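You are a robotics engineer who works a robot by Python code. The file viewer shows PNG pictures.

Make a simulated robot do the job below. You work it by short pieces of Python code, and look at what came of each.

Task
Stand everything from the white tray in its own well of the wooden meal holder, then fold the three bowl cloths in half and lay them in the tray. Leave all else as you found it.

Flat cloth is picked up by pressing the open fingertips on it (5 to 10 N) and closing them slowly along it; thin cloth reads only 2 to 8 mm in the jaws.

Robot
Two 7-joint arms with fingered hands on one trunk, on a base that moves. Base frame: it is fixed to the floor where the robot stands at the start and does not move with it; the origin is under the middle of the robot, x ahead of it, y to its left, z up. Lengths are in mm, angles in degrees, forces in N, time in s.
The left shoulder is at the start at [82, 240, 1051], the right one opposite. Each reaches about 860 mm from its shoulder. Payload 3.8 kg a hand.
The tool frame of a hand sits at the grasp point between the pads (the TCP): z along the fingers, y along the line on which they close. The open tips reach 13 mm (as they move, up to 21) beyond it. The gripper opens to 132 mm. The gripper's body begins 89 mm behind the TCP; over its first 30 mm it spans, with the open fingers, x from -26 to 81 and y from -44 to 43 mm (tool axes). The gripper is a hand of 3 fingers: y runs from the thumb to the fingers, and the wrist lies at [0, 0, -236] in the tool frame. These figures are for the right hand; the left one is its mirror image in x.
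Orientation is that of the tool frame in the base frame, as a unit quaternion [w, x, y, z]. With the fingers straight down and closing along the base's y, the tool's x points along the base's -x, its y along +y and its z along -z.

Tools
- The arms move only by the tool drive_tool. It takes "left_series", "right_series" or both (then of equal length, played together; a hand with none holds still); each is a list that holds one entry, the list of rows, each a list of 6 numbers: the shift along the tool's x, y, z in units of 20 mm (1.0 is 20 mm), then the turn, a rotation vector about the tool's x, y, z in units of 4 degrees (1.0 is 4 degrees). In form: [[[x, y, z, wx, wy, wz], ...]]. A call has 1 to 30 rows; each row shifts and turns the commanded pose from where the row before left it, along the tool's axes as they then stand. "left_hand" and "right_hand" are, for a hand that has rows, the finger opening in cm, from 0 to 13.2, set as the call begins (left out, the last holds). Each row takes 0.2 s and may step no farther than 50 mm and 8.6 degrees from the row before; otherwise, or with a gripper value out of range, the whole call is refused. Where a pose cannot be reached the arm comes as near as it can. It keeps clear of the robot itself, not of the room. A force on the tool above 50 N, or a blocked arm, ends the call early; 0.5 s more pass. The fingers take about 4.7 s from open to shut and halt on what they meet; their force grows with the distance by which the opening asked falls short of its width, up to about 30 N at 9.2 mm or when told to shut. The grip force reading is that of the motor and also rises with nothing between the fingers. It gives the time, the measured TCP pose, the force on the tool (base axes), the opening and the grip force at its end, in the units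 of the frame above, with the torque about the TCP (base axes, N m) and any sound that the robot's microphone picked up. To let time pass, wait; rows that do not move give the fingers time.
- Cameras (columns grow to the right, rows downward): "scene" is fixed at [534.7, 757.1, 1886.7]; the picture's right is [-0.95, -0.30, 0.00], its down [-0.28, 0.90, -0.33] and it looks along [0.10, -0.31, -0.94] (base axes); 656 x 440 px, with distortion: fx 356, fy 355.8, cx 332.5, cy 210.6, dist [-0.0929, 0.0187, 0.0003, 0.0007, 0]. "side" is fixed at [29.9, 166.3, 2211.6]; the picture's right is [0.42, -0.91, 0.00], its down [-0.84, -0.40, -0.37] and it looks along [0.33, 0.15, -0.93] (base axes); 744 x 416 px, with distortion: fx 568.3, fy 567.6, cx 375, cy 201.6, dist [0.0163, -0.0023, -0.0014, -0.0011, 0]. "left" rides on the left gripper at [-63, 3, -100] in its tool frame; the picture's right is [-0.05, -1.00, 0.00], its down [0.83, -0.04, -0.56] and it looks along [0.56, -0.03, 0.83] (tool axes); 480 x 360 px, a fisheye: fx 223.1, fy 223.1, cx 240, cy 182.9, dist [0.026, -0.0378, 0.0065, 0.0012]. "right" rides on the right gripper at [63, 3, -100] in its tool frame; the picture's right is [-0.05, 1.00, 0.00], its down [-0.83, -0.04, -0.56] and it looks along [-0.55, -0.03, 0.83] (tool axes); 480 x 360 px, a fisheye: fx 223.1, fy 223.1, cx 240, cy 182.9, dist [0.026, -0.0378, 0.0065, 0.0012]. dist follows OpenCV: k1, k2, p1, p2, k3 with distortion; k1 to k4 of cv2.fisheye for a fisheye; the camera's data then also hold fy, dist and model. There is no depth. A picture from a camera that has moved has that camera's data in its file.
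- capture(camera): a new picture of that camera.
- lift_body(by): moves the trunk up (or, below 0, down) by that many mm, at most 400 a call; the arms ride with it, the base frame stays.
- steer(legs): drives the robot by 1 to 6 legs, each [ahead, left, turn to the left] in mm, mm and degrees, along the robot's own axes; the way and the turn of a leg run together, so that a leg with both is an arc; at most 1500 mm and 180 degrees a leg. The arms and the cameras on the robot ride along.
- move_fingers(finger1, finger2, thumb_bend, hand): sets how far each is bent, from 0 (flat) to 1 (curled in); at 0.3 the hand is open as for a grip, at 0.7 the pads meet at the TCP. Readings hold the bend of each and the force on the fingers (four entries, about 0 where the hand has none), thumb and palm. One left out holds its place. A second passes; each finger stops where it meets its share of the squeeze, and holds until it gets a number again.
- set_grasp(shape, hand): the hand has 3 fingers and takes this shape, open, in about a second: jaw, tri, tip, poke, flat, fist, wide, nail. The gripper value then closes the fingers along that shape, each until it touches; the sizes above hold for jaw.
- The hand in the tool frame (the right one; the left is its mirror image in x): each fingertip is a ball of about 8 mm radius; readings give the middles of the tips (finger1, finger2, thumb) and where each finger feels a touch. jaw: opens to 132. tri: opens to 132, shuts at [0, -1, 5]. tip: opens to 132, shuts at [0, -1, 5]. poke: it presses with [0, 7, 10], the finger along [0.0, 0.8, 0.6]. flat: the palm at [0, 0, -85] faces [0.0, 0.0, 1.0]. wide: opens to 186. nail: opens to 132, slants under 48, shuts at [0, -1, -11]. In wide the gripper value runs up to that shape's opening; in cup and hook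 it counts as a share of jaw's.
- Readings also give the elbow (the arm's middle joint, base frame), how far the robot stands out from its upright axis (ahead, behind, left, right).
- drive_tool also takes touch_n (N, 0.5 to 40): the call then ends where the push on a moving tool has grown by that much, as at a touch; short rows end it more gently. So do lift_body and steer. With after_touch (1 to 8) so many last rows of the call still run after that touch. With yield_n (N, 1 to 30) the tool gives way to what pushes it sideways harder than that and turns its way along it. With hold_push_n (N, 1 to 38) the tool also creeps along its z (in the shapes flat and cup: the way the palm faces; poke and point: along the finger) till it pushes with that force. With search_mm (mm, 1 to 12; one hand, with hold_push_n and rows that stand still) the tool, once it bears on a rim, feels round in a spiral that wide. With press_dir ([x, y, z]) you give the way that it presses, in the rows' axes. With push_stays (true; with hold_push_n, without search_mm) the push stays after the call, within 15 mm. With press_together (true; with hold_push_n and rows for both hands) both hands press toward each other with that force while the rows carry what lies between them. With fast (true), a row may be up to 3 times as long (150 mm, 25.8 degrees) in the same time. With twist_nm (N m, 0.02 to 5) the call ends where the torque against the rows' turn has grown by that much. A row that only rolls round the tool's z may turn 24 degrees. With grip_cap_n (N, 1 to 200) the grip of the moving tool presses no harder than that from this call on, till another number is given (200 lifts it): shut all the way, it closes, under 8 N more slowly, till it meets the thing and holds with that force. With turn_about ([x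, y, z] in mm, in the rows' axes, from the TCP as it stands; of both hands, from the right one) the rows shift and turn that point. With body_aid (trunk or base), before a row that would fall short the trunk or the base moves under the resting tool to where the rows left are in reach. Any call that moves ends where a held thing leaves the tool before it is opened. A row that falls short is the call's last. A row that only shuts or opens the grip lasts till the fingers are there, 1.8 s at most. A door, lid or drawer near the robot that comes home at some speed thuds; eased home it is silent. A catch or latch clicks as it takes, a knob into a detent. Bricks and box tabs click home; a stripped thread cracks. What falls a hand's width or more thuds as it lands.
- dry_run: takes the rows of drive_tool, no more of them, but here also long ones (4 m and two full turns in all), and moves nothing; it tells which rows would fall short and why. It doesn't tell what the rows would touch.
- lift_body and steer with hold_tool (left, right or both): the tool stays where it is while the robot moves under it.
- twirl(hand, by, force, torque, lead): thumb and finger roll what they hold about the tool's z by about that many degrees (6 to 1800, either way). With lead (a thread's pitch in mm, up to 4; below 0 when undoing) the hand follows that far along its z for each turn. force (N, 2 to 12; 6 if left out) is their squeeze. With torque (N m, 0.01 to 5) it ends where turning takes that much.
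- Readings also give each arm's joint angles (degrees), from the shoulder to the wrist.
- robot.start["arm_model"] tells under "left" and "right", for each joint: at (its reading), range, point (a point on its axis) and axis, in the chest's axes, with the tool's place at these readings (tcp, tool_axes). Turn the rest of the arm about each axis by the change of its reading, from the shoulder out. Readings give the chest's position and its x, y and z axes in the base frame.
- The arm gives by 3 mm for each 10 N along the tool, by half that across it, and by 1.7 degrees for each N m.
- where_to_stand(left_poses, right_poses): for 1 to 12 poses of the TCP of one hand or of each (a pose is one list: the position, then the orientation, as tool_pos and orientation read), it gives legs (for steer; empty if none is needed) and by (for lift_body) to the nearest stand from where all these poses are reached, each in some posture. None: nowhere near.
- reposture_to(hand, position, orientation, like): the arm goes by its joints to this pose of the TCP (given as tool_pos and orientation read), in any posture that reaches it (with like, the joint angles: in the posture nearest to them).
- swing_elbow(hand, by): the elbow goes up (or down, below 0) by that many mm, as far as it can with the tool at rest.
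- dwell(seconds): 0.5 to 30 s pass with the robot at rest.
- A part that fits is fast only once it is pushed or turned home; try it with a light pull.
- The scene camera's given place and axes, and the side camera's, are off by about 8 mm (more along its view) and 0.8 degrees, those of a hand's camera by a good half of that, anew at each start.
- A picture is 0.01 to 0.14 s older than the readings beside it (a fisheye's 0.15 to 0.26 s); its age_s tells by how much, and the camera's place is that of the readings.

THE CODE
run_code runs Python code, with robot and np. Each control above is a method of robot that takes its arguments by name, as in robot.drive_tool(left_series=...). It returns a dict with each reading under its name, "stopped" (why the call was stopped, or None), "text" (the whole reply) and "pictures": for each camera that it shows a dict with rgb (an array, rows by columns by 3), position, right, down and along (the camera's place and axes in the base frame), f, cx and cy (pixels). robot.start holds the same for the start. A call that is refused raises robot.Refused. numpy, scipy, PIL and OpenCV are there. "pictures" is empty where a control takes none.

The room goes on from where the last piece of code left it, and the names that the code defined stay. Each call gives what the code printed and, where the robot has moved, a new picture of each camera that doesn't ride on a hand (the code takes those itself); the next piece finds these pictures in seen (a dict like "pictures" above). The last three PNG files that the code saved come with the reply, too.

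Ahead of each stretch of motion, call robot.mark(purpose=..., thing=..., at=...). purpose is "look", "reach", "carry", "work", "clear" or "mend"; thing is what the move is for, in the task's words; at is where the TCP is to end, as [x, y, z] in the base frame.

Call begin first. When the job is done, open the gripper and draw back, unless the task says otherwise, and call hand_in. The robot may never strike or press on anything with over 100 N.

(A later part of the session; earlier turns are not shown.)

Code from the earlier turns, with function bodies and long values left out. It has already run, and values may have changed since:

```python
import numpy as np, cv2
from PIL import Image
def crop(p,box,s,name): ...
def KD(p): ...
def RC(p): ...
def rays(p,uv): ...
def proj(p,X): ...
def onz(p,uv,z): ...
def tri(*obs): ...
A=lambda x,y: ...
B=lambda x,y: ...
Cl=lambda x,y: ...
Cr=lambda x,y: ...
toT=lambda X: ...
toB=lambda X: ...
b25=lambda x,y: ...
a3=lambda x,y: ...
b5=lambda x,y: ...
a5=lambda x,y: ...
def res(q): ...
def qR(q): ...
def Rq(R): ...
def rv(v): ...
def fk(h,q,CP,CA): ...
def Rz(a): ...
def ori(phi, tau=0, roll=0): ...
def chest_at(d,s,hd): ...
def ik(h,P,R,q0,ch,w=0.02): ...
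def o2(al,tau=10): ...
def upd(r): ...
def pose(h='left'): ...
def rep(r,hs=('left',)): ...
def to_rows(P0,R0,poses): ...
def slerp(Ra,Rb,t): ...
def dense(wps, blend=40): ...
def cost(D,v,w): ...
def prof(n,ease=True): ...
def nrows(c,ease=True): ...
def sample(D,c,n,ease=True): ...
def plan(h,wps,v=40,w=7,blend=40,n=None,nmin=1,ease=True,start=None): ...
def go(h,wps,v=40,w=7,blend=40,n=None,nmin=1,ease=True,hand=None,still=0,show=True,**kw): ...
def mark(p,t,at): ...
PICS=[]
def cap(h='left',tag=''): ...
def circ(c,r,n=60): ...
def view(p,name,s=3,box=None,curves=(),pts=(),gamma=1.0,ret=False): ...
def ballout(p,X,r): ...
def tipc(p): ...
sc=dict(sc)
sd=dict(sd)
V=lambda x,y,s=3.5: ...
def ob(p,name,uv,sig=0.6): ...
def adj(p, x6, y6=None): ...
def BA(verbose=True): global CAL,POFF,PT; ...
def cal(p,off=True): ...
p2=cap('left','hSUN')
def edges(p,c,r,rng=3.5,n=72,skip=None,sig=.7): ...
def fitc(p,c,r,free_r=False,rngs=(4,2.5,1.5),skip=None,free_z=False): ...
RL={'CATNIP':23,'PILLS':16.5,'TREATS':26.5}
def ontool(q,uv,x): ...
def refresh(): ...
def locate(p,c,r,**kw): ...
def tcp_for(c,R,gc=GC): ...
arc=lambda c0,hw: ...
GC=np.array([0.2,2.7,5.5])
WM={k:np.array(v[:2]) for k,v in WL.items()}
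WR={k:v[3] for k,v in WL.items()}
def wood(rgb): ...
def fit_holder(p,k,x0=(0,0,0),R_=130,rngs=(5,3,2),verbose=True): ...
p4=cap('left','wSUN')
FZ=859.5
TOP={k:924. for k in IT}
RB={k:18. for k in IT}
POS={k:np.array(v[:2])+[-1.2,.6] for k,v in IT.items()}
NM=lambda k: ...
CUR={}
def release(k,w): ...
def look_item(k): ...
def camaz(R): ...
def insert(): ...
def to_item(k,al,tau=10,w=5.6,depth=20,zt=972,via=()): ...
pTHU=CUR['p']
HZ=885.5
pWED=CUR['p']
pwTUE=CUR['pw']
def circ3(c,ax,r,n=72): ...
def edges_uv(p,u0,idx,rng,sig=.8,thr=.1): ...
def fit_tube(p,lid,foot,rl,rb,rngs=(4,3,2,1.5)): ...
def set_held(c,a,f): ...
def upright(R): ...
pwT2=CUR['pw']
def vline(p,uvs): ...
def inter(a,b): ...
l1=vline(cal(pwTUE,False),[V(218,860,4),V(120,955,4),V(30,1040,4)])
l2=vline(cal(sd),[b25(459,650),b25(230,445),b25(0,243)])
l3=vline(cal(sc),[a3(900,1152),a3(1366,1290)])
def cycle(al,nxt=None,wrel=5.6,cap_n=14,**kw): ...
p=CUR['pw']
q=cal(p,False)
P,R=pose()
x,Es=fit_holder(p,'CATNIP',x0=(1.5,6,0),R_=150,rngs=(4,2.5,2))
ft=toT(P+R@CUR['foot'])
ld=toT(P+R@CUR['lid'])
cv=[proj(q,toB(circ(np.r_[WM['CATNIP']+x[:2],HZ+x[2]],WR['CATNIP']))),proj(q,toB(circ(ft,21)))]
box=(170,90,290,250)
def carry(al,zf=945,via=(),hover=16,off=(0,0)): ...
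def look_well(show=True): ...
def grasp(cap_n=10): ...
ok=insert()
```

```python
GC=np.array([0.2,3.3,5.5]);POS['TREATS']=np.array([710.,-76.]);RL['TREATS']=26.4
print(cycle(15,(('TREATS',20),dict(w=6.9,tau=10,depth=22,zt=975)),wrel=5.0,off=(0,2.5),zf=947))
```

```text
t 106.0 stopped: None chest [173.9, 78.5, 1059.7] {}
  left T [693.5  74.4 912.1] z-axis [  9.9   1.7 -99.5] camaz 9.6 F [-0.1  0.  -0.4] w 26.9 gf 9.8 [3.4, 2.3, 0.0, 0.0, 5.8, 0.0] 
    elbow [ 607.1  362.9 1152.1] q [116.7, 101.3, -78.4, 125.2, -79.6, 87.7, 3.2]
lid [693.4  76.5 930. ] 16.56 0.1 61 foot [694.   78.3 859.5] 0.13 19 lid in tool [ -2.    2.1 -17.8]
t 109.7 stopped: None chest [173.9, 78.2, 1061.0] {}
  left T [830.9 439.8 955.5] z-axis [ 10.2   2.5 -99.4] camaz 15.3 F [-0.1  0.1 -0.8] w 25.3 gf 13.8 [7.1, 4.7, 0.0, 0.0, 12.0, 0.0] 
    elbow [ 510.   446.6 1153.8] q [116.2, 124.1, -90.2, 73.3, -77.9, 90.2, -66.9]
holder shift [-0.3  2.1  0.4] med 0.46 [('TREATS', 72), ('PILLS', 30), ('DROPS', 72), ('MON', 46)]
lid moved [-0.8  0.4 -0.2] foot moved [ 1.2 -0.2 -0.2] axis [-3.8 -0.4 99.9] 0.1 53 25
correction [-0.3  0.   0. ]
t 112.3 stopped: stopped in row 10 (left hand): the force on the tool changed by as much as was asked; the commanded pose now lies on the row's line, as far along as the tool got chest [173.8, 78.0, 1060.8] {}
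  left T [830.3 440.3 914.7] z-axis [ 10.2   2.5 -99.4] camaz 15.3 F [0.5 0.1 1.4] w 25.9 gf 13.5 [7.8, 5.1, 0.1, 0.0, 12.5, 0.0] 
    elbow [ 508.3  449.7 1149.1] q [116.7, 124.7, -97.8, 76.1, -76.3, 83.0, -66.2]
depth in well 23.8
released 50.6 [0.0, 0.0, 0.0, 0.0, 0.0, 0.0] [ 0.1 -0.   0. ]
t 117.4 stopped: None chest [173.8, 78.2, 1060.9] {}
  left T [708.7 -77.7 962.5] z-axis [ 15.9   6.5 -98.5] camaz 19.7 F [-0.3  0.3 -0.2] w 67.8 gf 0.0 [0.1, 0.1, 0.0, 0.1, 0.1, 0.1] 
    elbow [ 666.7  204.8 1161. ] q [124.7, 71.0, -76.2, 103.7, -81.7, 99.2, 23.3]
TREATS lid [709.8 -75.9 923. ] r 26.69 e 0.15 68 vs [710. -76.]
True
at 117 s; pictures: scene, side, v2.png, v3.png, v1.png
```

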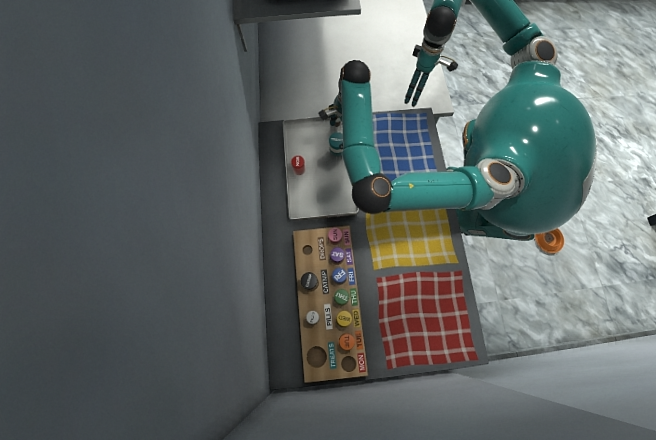

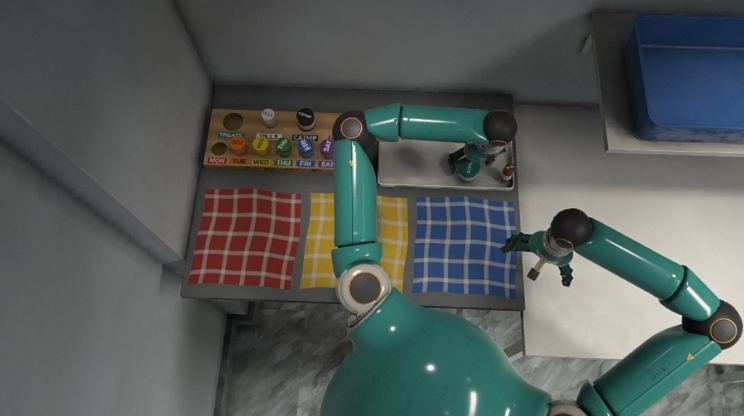

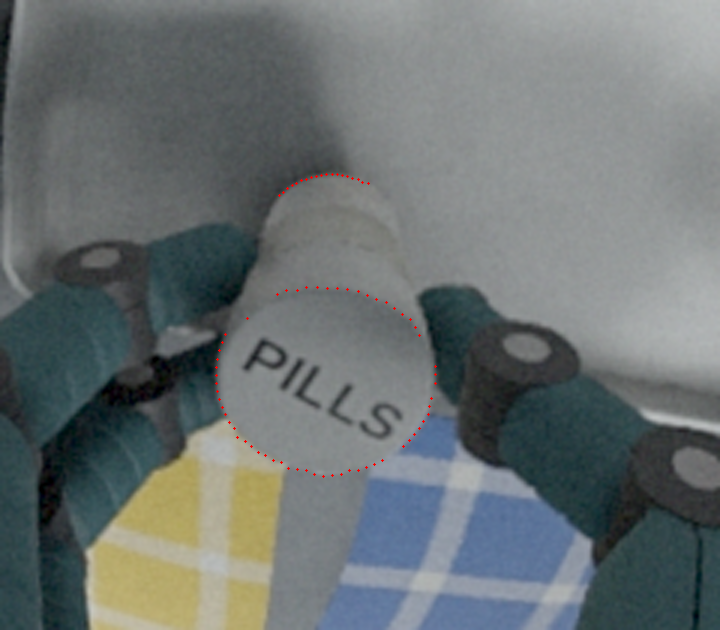

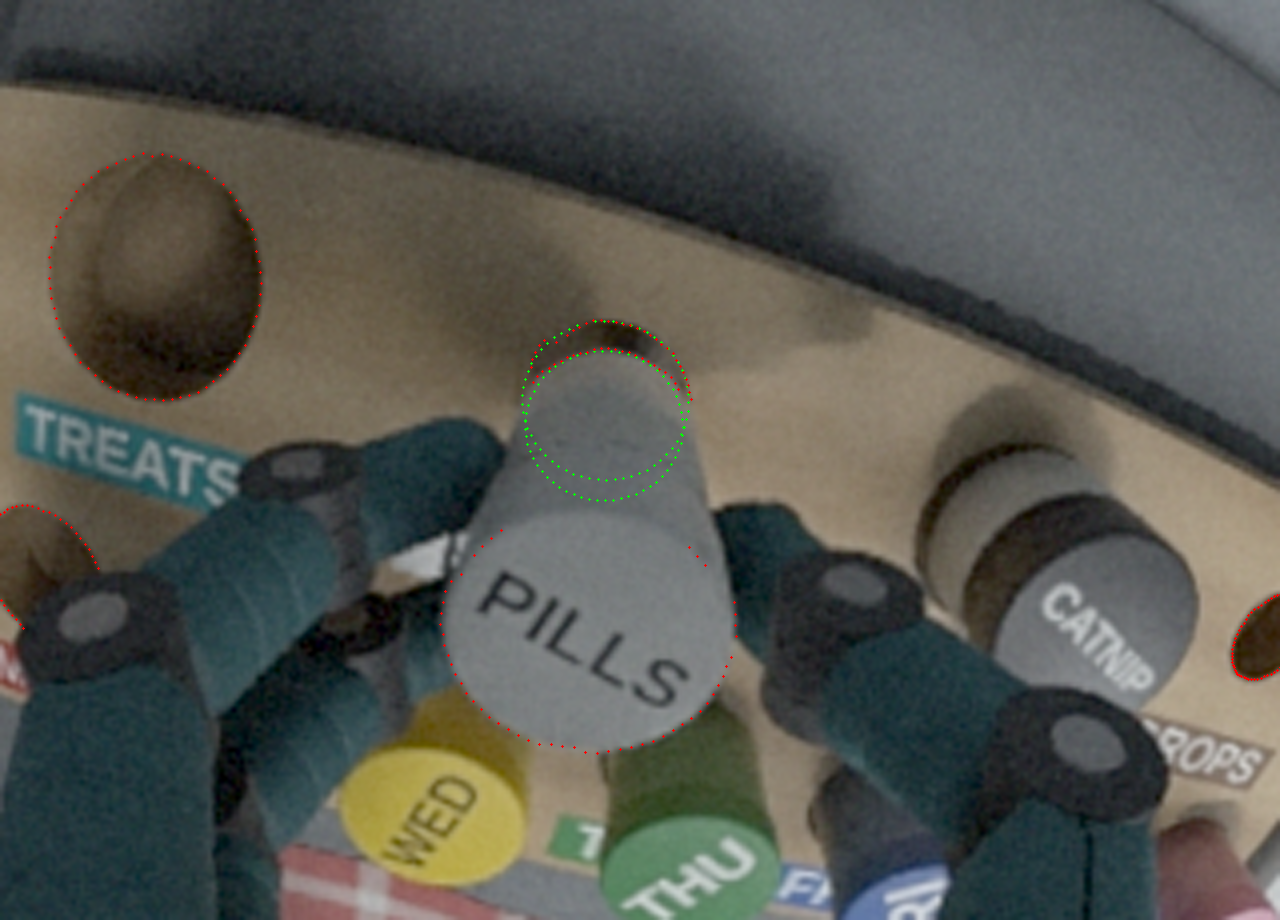

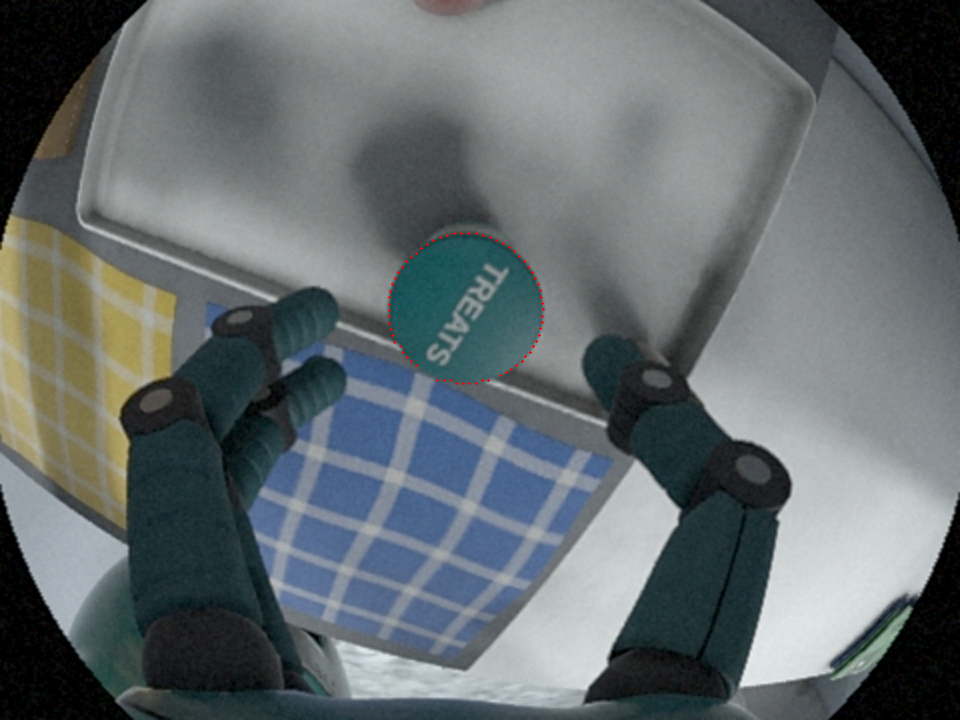

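```python
qa=cal(pWED,False);qb=cal(pTHU,False)
Xd,e=tri((qa,V(522,468,2)),(qb,V(513,609,2)));print(toT(Xd),e)
q0=cal(p2,False);Xd,e=tri((qa,V(522,468,2)),(q0,V(1567,808)));print(toT(Xd),e)
cv=[proj(qa,toB(circ((703,-172,z),r_))) for z,r_ in((940,12.5),(860,12.3))]
view(pWED,'v6.png',8,box=(220,160,300,260),curves=cv,gamma=.6)
ok=grasp(14);print(ok)
if ok: ok=carry(42,zf=950,off=(0,0.5));print(ok)
```

```text
[ 703.3 -170.7  942.1] 0.3328309741503665
[ 702.8 -170.4  941.8] 0.24209182146905872
t 120.3 stopped: None chest [174.3, 78.2, 1058.2] {}
  left T [710.9 -78.6 906. ] z-axis [ 15.9   5.6 -98.6] camaz 20.3 F [-0.3 -0.1 -0.2] w 44.2 gf 13.8 [6.5, 5.8, 0.1, 0.1, 12.5, 0.0] 
    elbow [ 671.1  207.5 1141.1] q [121.2, 71.2, -80.3, 106.6, -85.6, 92.3, 25.4]
lid [710.3 -76.5 923. ] 26.76 0.11 63 foot [711.2 -76.1 859.5] 0.13 21 lid in tool [ -3.    2.1 -16.7]
True
t 125.4 stopped: None chest [173.6, 78.5, 1060.9] {}
  left T [833.8 539.3 948.5] z-axis [ 12.7  11.5 -98.5] camaz 41.6 F [-0.   0.2 -1.3] w 44.2 gf 13.5 [6.6, 6.2, 0.1, 0.1, 12.7, 0.0] 
    elbow [ 514.3  446.  1150. ] q [116.8, 123.5, -96.2, 58.2, -80.5, 86.4, -55.8]
Traceback (most recent call last):
  File "code34", line 9, in carry
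    return look_well()
  File "code34", line 12, in look_well
    x,Es=fit_holder(p,k,x0=tuple(CUR.get('off',(0,0)))+(0,),R_=200,rngs=(6,4,2.5,2))
         ~~~~~~~~~~^^^^^^^^^^^^^^^^^^^^^^^^^^^^^^^^^^^^^^^^^^^^^^^^^^^^^^^^^^^^^^^^^
  File "code17", line 22, in fit_holder
    s=least_squares(f,x,loss='cauchy',f_scale=.35);x=s.x
  File "code17", line 21, in f
    def f(x): return np.r_[np.concatenate([(np.hypot(*(toT(onz(q,E,HZ+x[2]))[:,:2]-WM[j]-x[:2]).T)-WR[j])*(1.5 if j==k else 1) for j,E in Es]),x[2]*.3]
                           ~~~~~~~~~~~~~~^^^^^^^^^^^^^^^^^^^^^^^^^^^^^^^^^^^^^^^^^^^^^^^^^^^^^^^^^^^^^^^^^^^^^^^^^^^^^^^^^^^^^^^^^^^^^^^^^^^^^
ValueError: need at least one array to concatenate
at 125 s; pictures: scene, side, v6.png, v2.png
```

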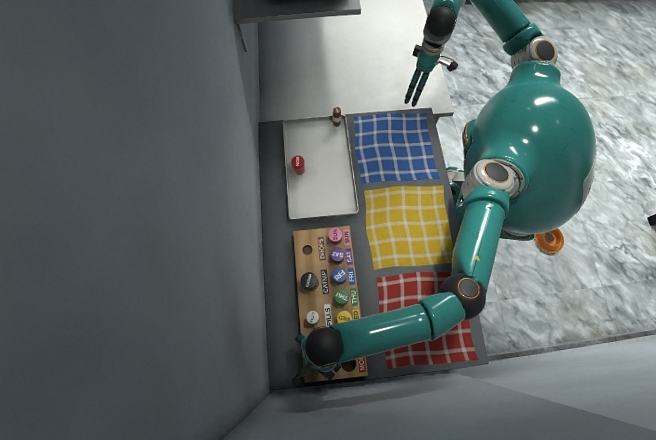

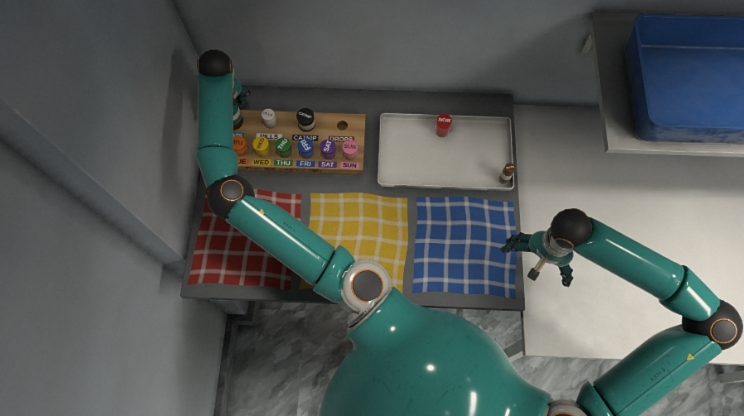

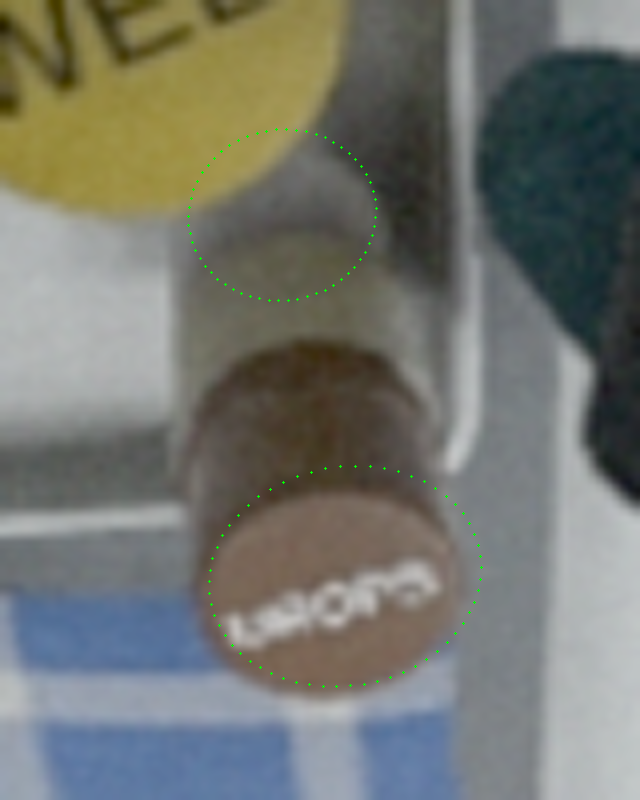

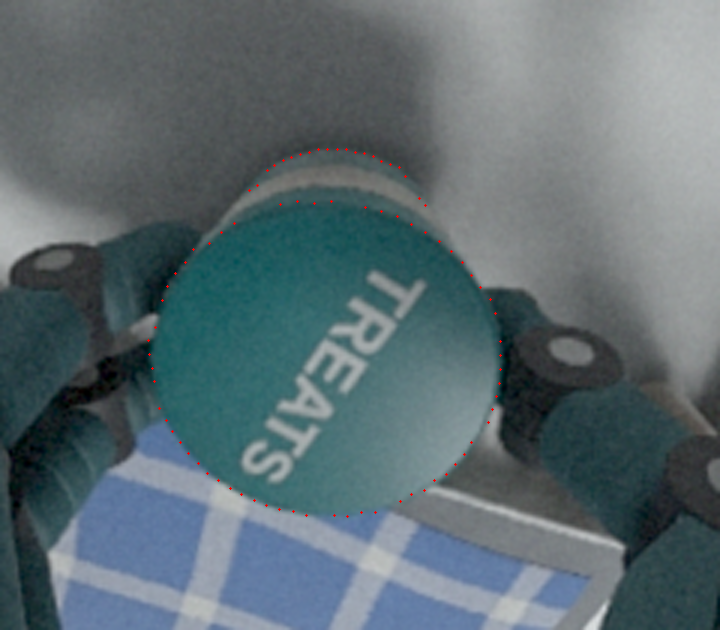

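```python
p=PICS[-1];q=cal(p,False);P,R=pose()
ft=toT(P+R@CUR['foot']);ld=toT(P+R@CUR['lid']);print(ld,ft,WM['TREATS'])
cv=[proj(q,toB(circ(np.r_[WM[j],HZ],WR[j]))) for j in('TREATS','MON','PILLS')]+[proj(q,toB(circ(ft,24.5))),proj(q,toB(circ(ld,26.7)))]
view(p,'v6.png',4.5,box=(60,20,420,300),curves=cv,gamma=.6)
```

```text
[832.6 540.9 965.5] [832.9 541.6 902. ] [832.  541.3]
at 125 s; pictures: v6.png
```

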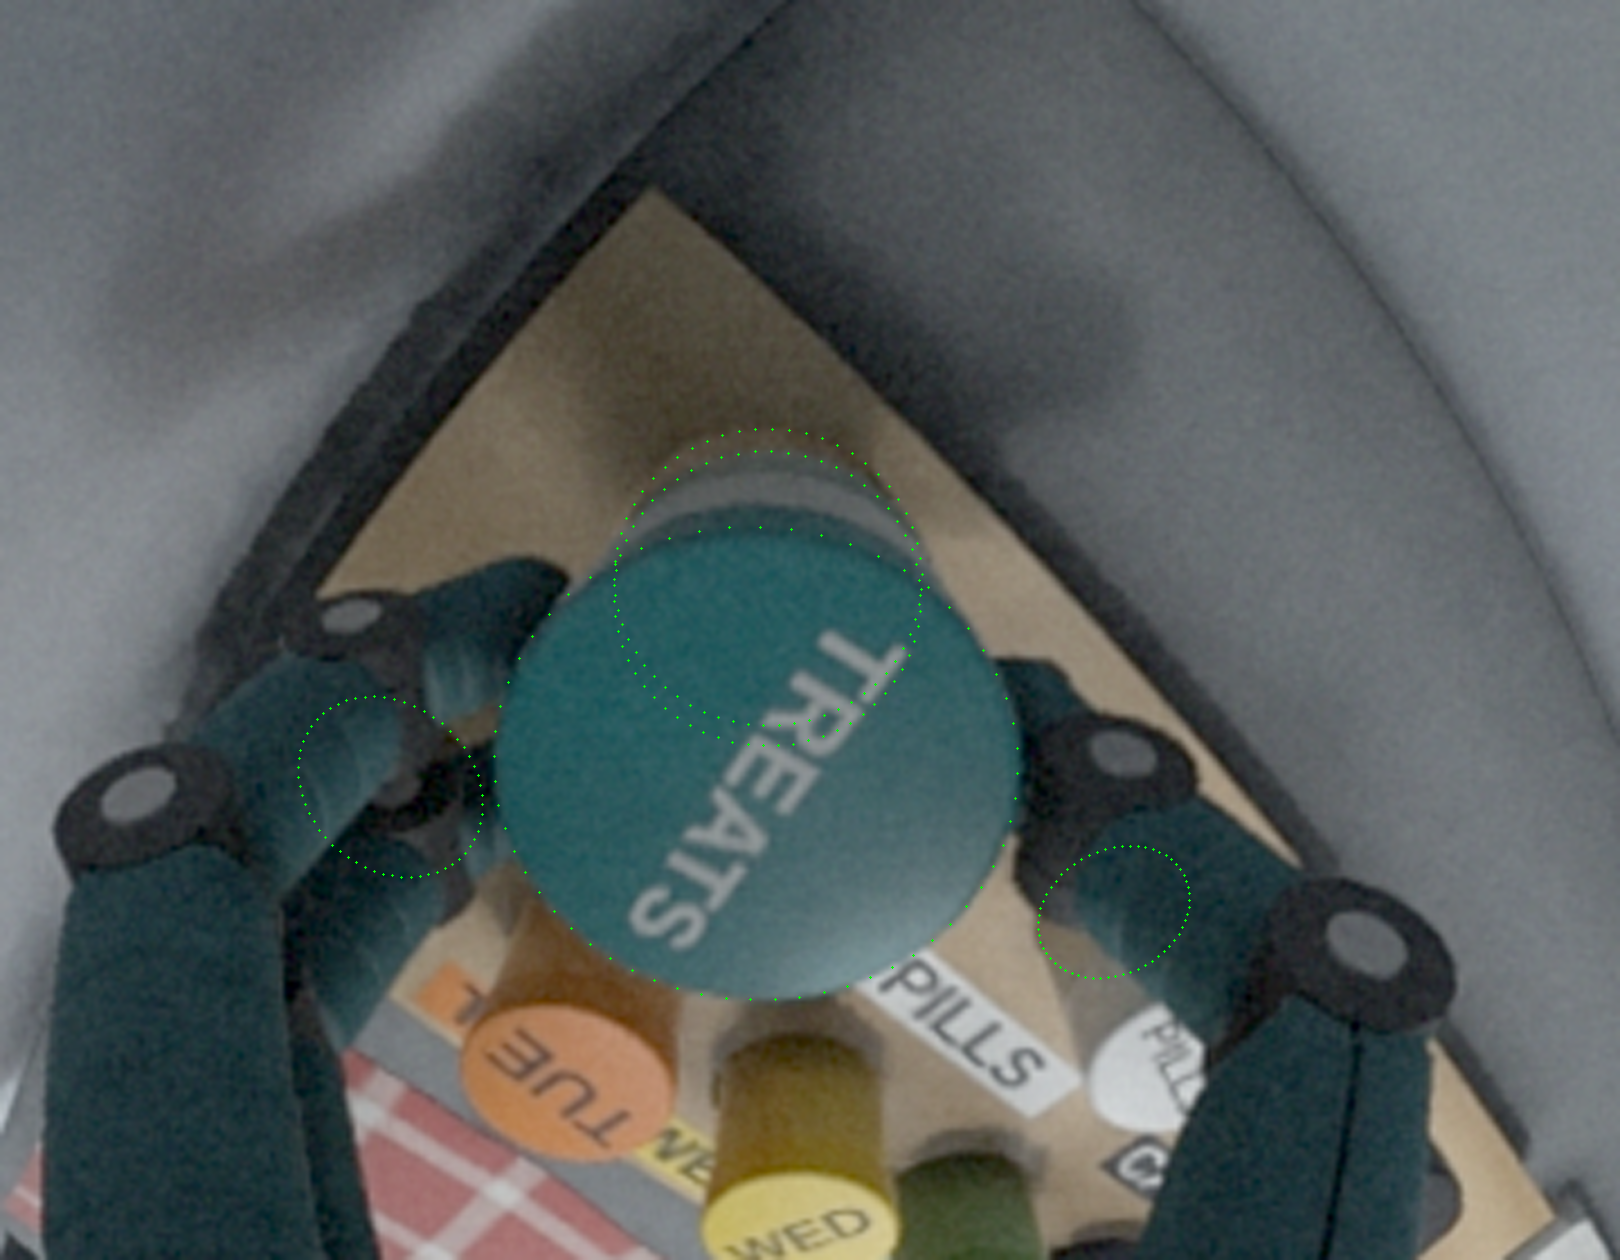

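```python
def line_edge(p,a,b,z,rng=5,n=25):
    q=cal(p,False);X=np.c_[np.linspace(a[0],b[0],n),np.linspace(a[1],b[1],n),np.full(n,z)];u=proj(q,toB(X))
    E=edges_uv(q,u,range(1,n-1),rng,thr=.25);return toT(onz(q,E,z))
pPW=[x for x in PICS if x['tag']=='wPILLS'][-1]
for nm,pp in(('PILLS',pPW),('TUE',pwTUE),('TUE2',pwT2)):
    qq=cal(pp,False);c,r_,e,E=fitc(qq,np.r_[WM['TREATS'],HZ],27,free_r=True)
    fe=line_edge(pp,(868,500),(868,590),HZ);le=line_edge(pp,(740,601),(830,601),HZ)
    print(nm,c,round(r_,2),'far edge',np.percentile(fe[:,0]-c[0],[25,50,75]) if len(fe) else None,len(fe),'left edge',np.percentile(le[:,1]-c[1],[25,50,75]) if len(le) else None,len(le))
fe=line_edge(p,(868,500),(868,590),HZ);le=line_edge(p,(790,601),(860,601),HZ)
print(np.percentile(fe[:,0],[25,50,75]),np.percentile(le[:,1],[25,50,75]));print(fe[::4,:2].T,le[::4,:2].T)
view(p,'v6.png',9,box=(180,90,290,170),gamma=.45)
```

```text
PILLS [831.4 544.1 885.5] 26.82 far edge [36.8 36.9 38.8] 23 left edge [59.8 60.  60.1] 23
TUE [832.  541.5 885.5] 27.05 far edge [37.1 37.1 37.2] 18 left edge [60.5 60.6 60.6] 23
TUE2 [831.4 541.4 885.5] 27.11 far edge [37.2 37.3 37.3] 14 left edge [60.7 60.8 60.8] 18
[868.5 868.6 868.7] [602.5 602.5 602.6]
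[[868.6 868.6 868.5 868.4 868.8 868.5]
 [503.7 518.8 533.8 548.8 563.8 578.8]] [[792.8 804.5 816.2 827.9 839.6 851.3]
 [602.5 602.6 602.6 602.4 602.5 602.7]]
at 125 s; pictures: v6.png
```

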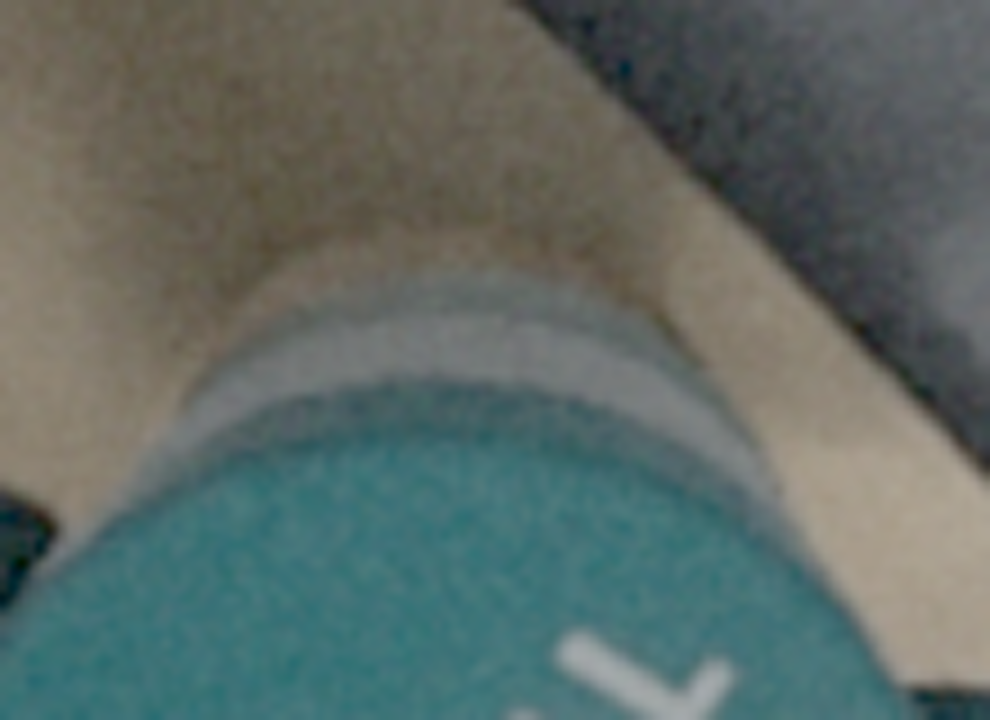

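```python
CUR.update(dl=np.array([-1.6,0.3,0]),hz=HZ)
POS['DROPS']=np.array([703,-171.]);TOP['DROPS']=942.;RL['DROPS']=11.7;RB['DROPS']=12.3
ok=insert()
if ok:
    release('TREATS',6.4);print(to_item('DROPS',0,w=4.2,tau=4,depth=33,zt=985))
```

```text
t 128.1 stopped: stopped in row 10 (left hand): the force on the tool changed by as much as was asked; the commanded pose now lies on the row's line, as far along as the tool got chest [173.5, 78.4, 1060.9] {}
  left T [832.7 539.2 908.4] z-axis [ 13.2  10.8 -98.5] camaz 41.8 F [-0.   0.2 -0.6] w 44.2 gf 14.2 [6.6, 7.0, 0.0, 0.0, 13.1, 0.0] 
    elbow [ 510.2  448.8 1148.1] q [114.9, 124.2, -103.2, 61.5, -75.5, 78.4, -54.8]
depth in well 23.6
released 63.4 [0.0, 0.0, 0.0, 0.0, 0.0, 0.0] [-0.1  0.  -0.6]
t 134.1 stopped: None chest [173.5, 78.6, 1061.6] {}
  left T [ 703.4 -172.6  981.5] z-axis [  6.9   0.7 -99.8] camaz 0.3 F [-0.   0.2 -0.2] w 41.0 gf 0.1 [0.1, 0.0, 0.0, 0.0, 0.0, 0.1] 
    elbow [ 662.9  119.4 1162.2] q [126.9, 55.8, -74.7, 83.9, -79.3, 99.6, 0.5]
DROPS lid [ 701.7 -171.5  942. ] r 12.37 e 0.12 69 vs [ 703. -171.]
True
at 134 s; pictures: scene, side, v1.png
```

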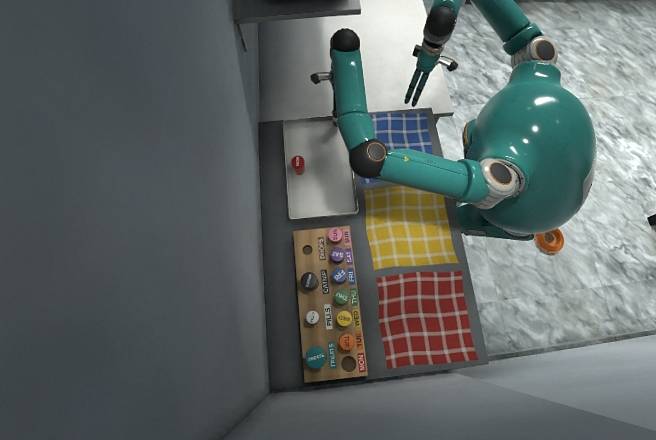

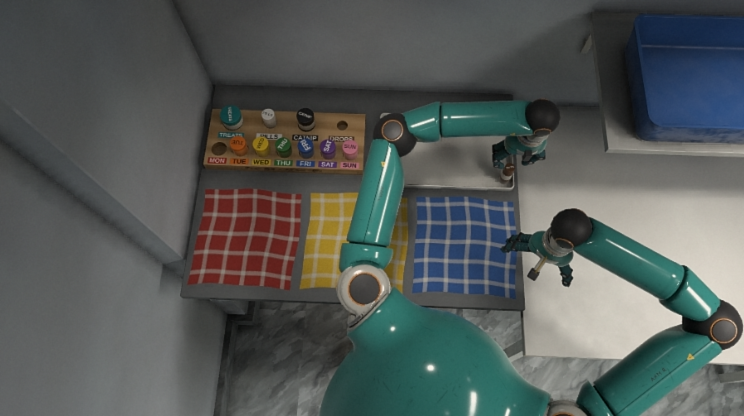

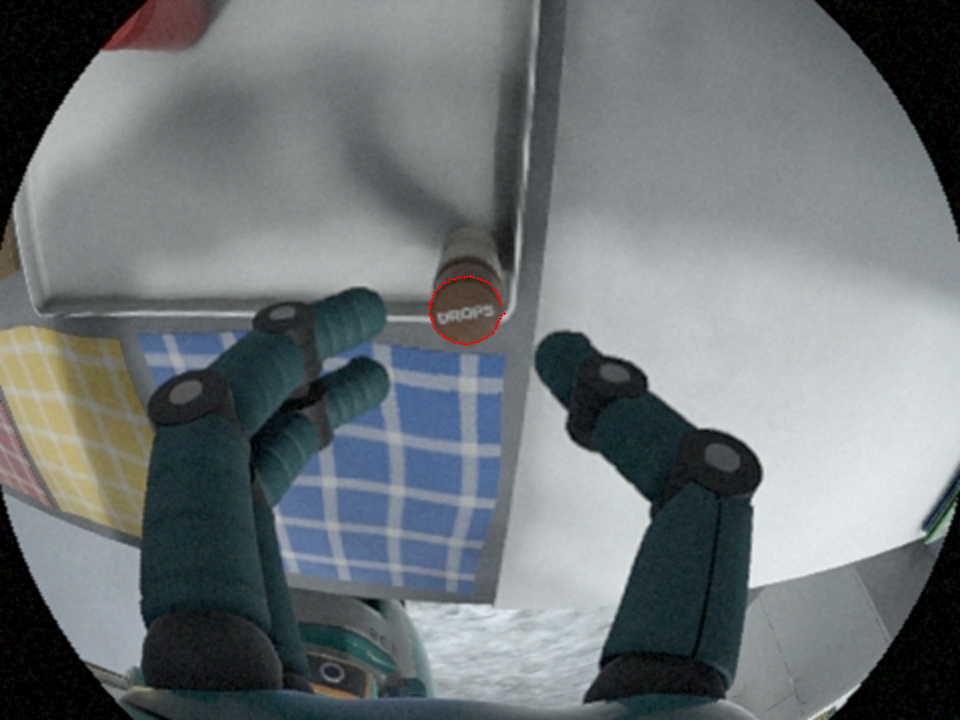

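```python
p=CUR['p'];q=cal(p,False)
cl,rl,e,E1=fitc(q,(702,-171.3,942),11.8,free_r=True,skip=lambda a:abs((a+180)%360-180)<50,rngs=(2,1.5));print(cl,rl,e)
cb,rb,e2,E2=fitc(q,(702,-171.3,FZ),12.3,skip=arc(0,70),rngs=(3,2,1.5));print(cb,e2,len(E2))
cv=[proj(q,toB(circ(cl,rl))),proj(q,toB(circ(np.r_[cl[:2],FZ],12.3)))]
Image.fromarray(np.hstack([view(p,'',12,box=(200,100,270,185),curves=cv,gamma=.6,ret=True),view([x for x in PICS if x['tag']=='hPILLS'][-1],'',12,box=(400,150,470,235),gamma=.7,ret=True)])).save('v7.png')
qq=cal([x for x in PICS if x['tag']=='hPILLS'][-1],False)
print(proj(qq,toB([[702,-171.3,z] for z in (860,880,900,910,920,930,942)])))
```

```text
[ 701.7 -171.4  942. ] 12.314659089257313 0.0690923687155999
[ 701.8 -172.2  859.5] 0.23796698023210838 19
[[415.9 174.1]
 [424.6 180.7]
 [433.8 188.1]
 [438.6 192. ]
 [443.5 196.1]
 [448.5 200.4]
 [454.6 205.8]]
at 134 s; pictures: v7.png
```

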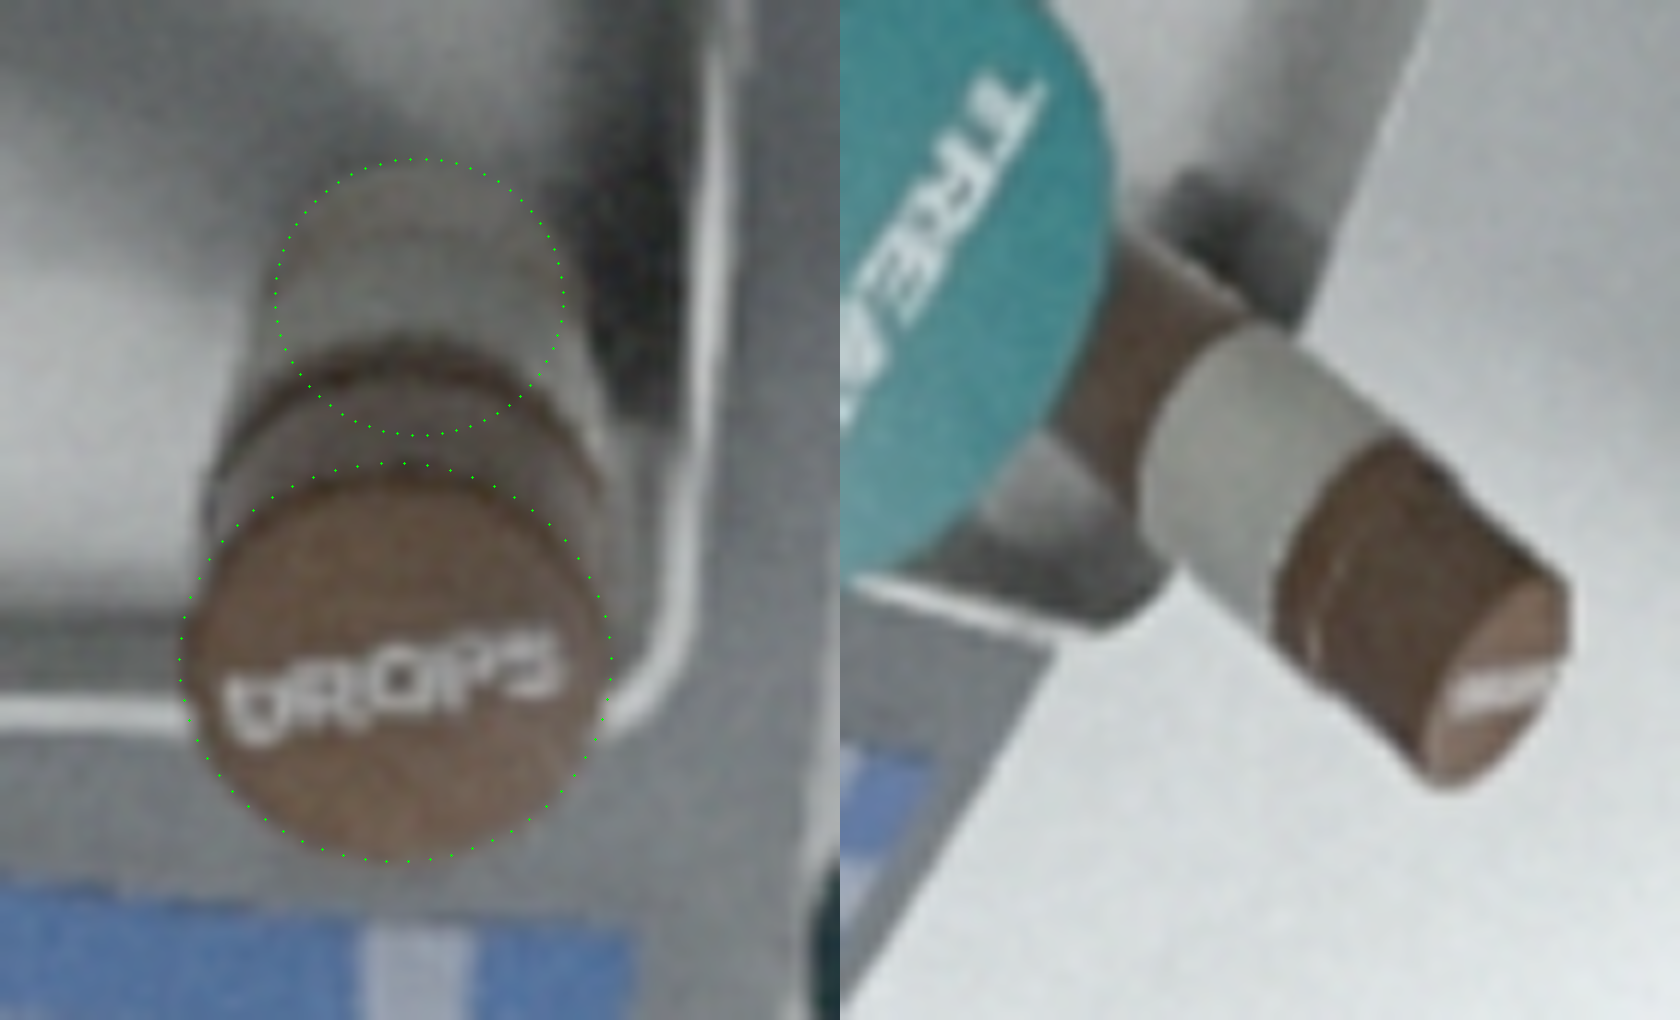

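```python
qq=cal(p4,False);c,r_,e,E=fitc(qq,np.r_[WM['DROPS']+[1.5,5],HZ+1],14.6,free_r=True)
fe=line_edge(p4,(869,200),(869,300),HZ+1);re_=line_edge(p4,(770,192),(860,192),HZ+1)
print(c,r_,np.median(fe[:,0]-c[0]),len(fe),np.median(re_[:,1]-c[1]),len(re_))
RL['DROPS']=12.3;CUR['c']=np.array([701.7,-171.6,942]);CUR['depth']=34
ok=grasp(12);print(ok)
if ok:
    try: ok=carry(0,zf=945,off=(0,4.5));print(ok)
    except ValueError as ex: print('no rim');view(PICS[-1],'v3.png',4,box=(80,40,400,270),gamma=.6)
```

```text
[833.6 253.9 886.5] 14.80818733715486 35.94414909286468 17 -61.552244191237946 23
t 137.3 stopped: None chest [173.5, 78.6, 1061.8] {}
  left T [ 701.9 -175.1  913.5] z-axis [  6.8  -0.6 -99.8] camaz -0.2 F [ 0.1  0.1 -0.1] w 19.2 gf 9.6 [4.4, 3.0, 0.0, 0.0, 7.8, 0.1] 
    elbow [ 670.8  124.8 1133.9] q [121.3, 56.2, -77.8, 88.7, -82.8, 91.8, 2.4]
lid [ 701.8 -169.9  942. ] 12.21 0.09 60 foot [ 701.  -171.1  859.5] 0.1 18 lid in tool [ -1.9   5.1 -28.5]
True
t 141.2 stopped: None chest [173.5, 78.6, 1061.8] {}
  left T [831.6 248.6 956.4] z-axis [  7.1  -0.2 -99.7] camaz 0.3 F [ 0.1 -0.  -0.5] w 19.2 gf 12.4 [6.3, 4.7, 0.2, 0.1, 11.0, 0.0] 
    elbow [ 563.9  407.3 1157.9] q [106.2, 112.3, -73.3, 90.2, -76.1, 91.8, -52.0]
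holder shift [0.3 6.2 1.9] med 0.18 [('DROPS', 39)]
lid moved [-0.1 -0.4 -0.1] foot moved [-0.8 -1.9 -0.1] axis [  1.    2.3 100. ] 0.08 53 23
correction [-0.1  0.9  0. ]
False
at 141 s; pictures: scene, side, v2.png, v3.png
```

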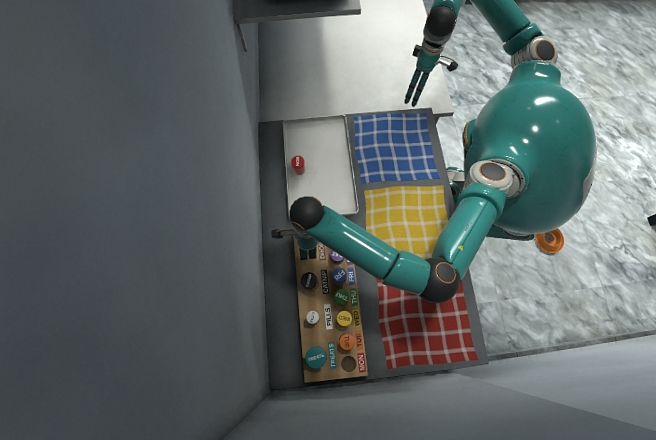

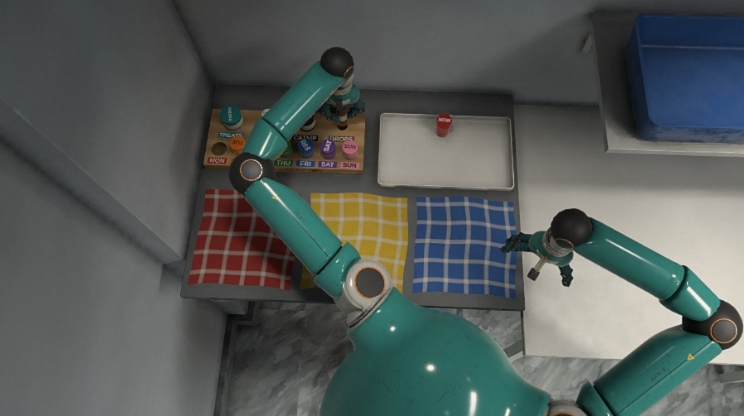

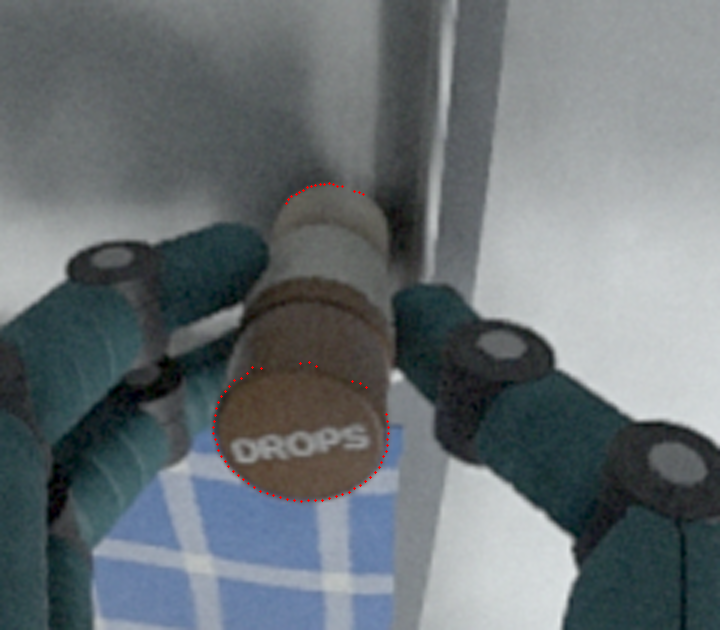

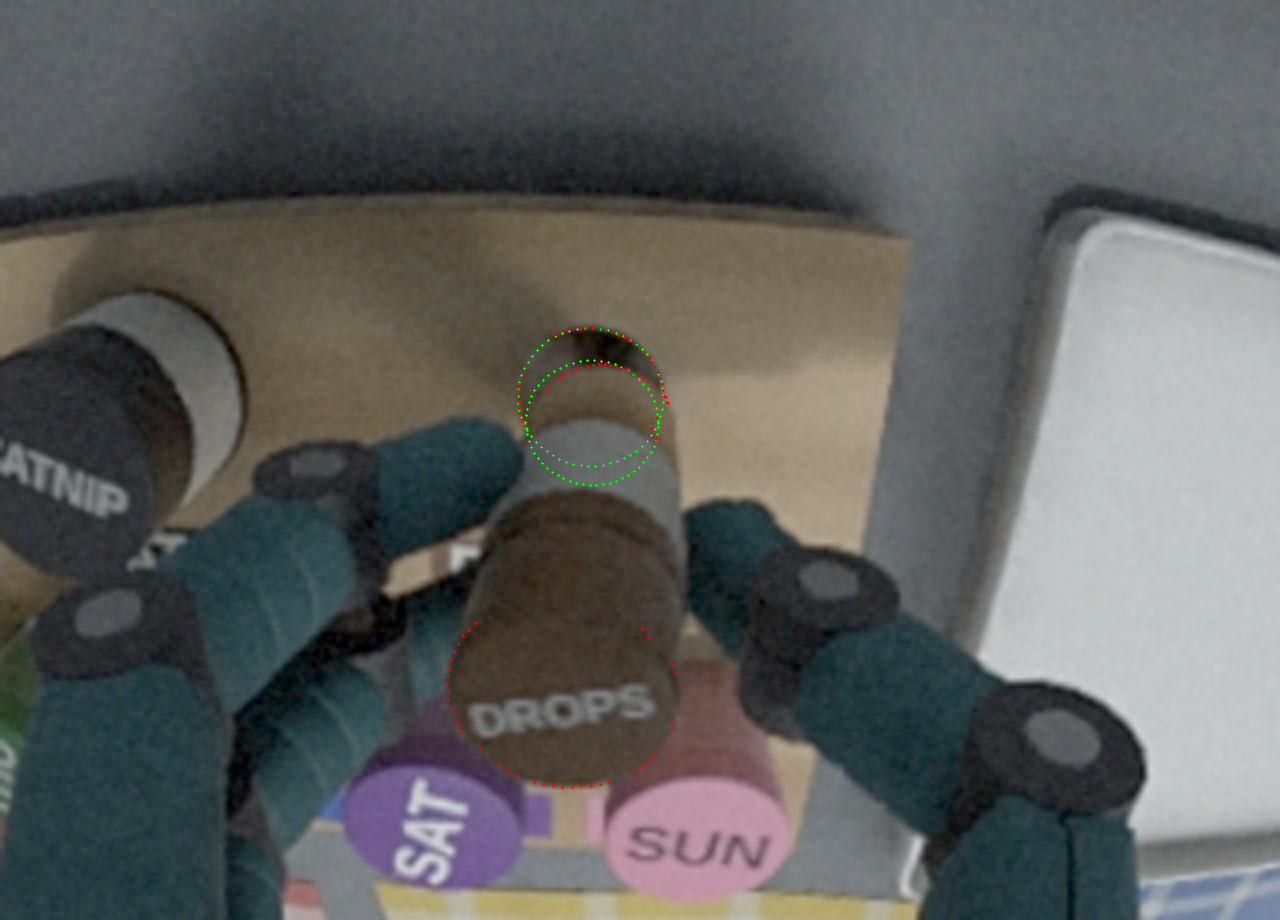

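```python
p=CUR['pw'];q=cal(p,False)
fe=line_edge(p,(867,200),(867,300),HZ,rng=2.5);re_=line_edge(p,(790,192),(860,192),HZ)
print(np.median(fe[:,0])-36.3,np.median(re_[:,1])+61.4,'rim',WM['DROPS']+[.3,6.2],'foot',CUR['fit'][2])
wl=np.array([831.0,(np.median(re_[:,1])+61.4+WM['DROPS'][1]+6.2)/2])
CUR.update(dl=np.r_[wl-CUR['fit'][2][:2],0]*[1,.9,1],hz=HZ);print(CUR['dl'])
ok=insert()
if ok:
    Rm=o2(-64,-9)
    for wp in ([((838,-14,972),Rm),((838,-14,910),Rm),((838,-14,995),Rm),((750,569,995),Rm),((750,569,910),Rm)],):
        print(robot.dry_run(left_series=[to_rows(*pose(),[(toB(a),b) for a,b in wp])])['text'])
```

```text
831.797435672961 254.40629493730924 rim [831.1 254.2] foot [830.5 251.4 902.3]
[0.5 2.6 0. ]
t 143.8 stopped: stopped in row 10 (left hand): the force on the tool changed by as much as was asked; the commanded pose now lies on the row's line, as far along as the tool got chest [173.4, 78.5, 1061.8] {}
  left T [832.3 250.1 916.3] z-axis [  7.   -0.6 -99.8] camaz -0.1 F [-0.1  0.   0.2] w 19.8 gf 12.3 [6.8, 4.7, 0.0, 0.0, 11.5, 0.1] 
    elbow [ 562.2  410.6 1156. ] q [101.8, 112.9, -76.0, 92.3, -75.6, 84.3, -52.5]
depth in well 23.2
every row is in reach
left fingertips at the last pose, as now bent (base frame): [[486.0, 824.0, 904.0], [467.0, 838.0, 908.0], [453.0, 804.0, 907.0]]
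at 144 s; pictures: scene, side
```

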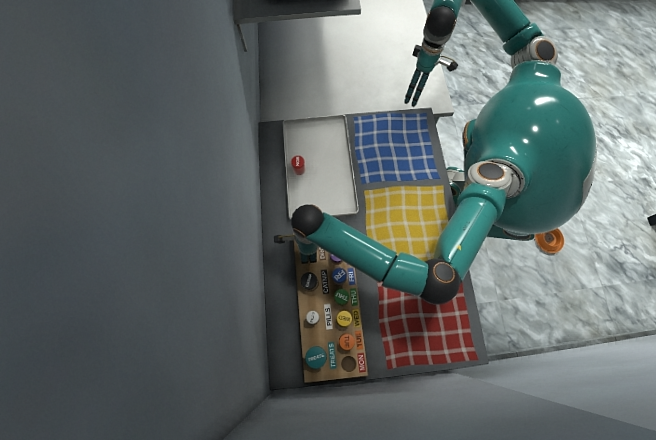

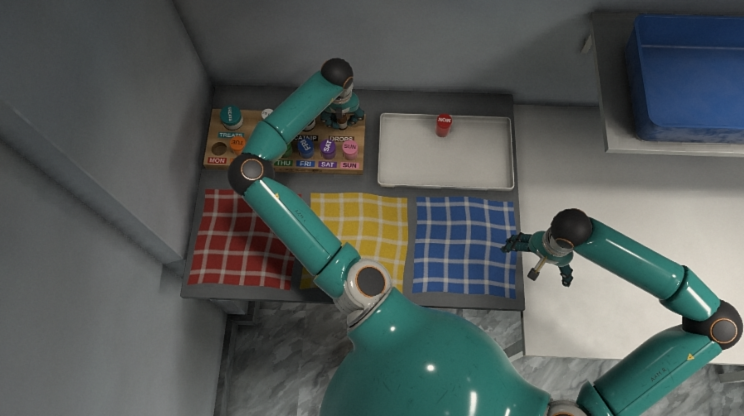

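```python
POS['MON']=np.array([838.,-11.])
release('DROPS',4.2);print(to_item('MON',-64,w=5.5,tau=-8,depth=21,zt=985))
```

```text
released 41.3 [0.0, 0.1, 0.1, 0.0, 0.0, 0.0] [-0.2  0.1 -0.3]
t 148.2 stopped: None chest [173.6, 78.5, 1061.4] {}
  left T [837.4 -12.2 964. ] z-axis [ -6.3  12.5 -99. ] camaz -63.9 F [-0.1 -0.1 -0.3] w 54.7 gf 0.1 [0.0, 0.0, 0.0, 0.1, 0.1, 0.0] 
    elbow [ 671.5  190.8 1144.9] q [121.3, 68.2, -77.7, 65.0, -80.7, 107.3, -96.2]
MON lid [840.8  -9.7 924. ] r 19.95 e 0.1 56 vs [838. -11.]
True
at 148 s; pictures: scene, side, v1.png
```

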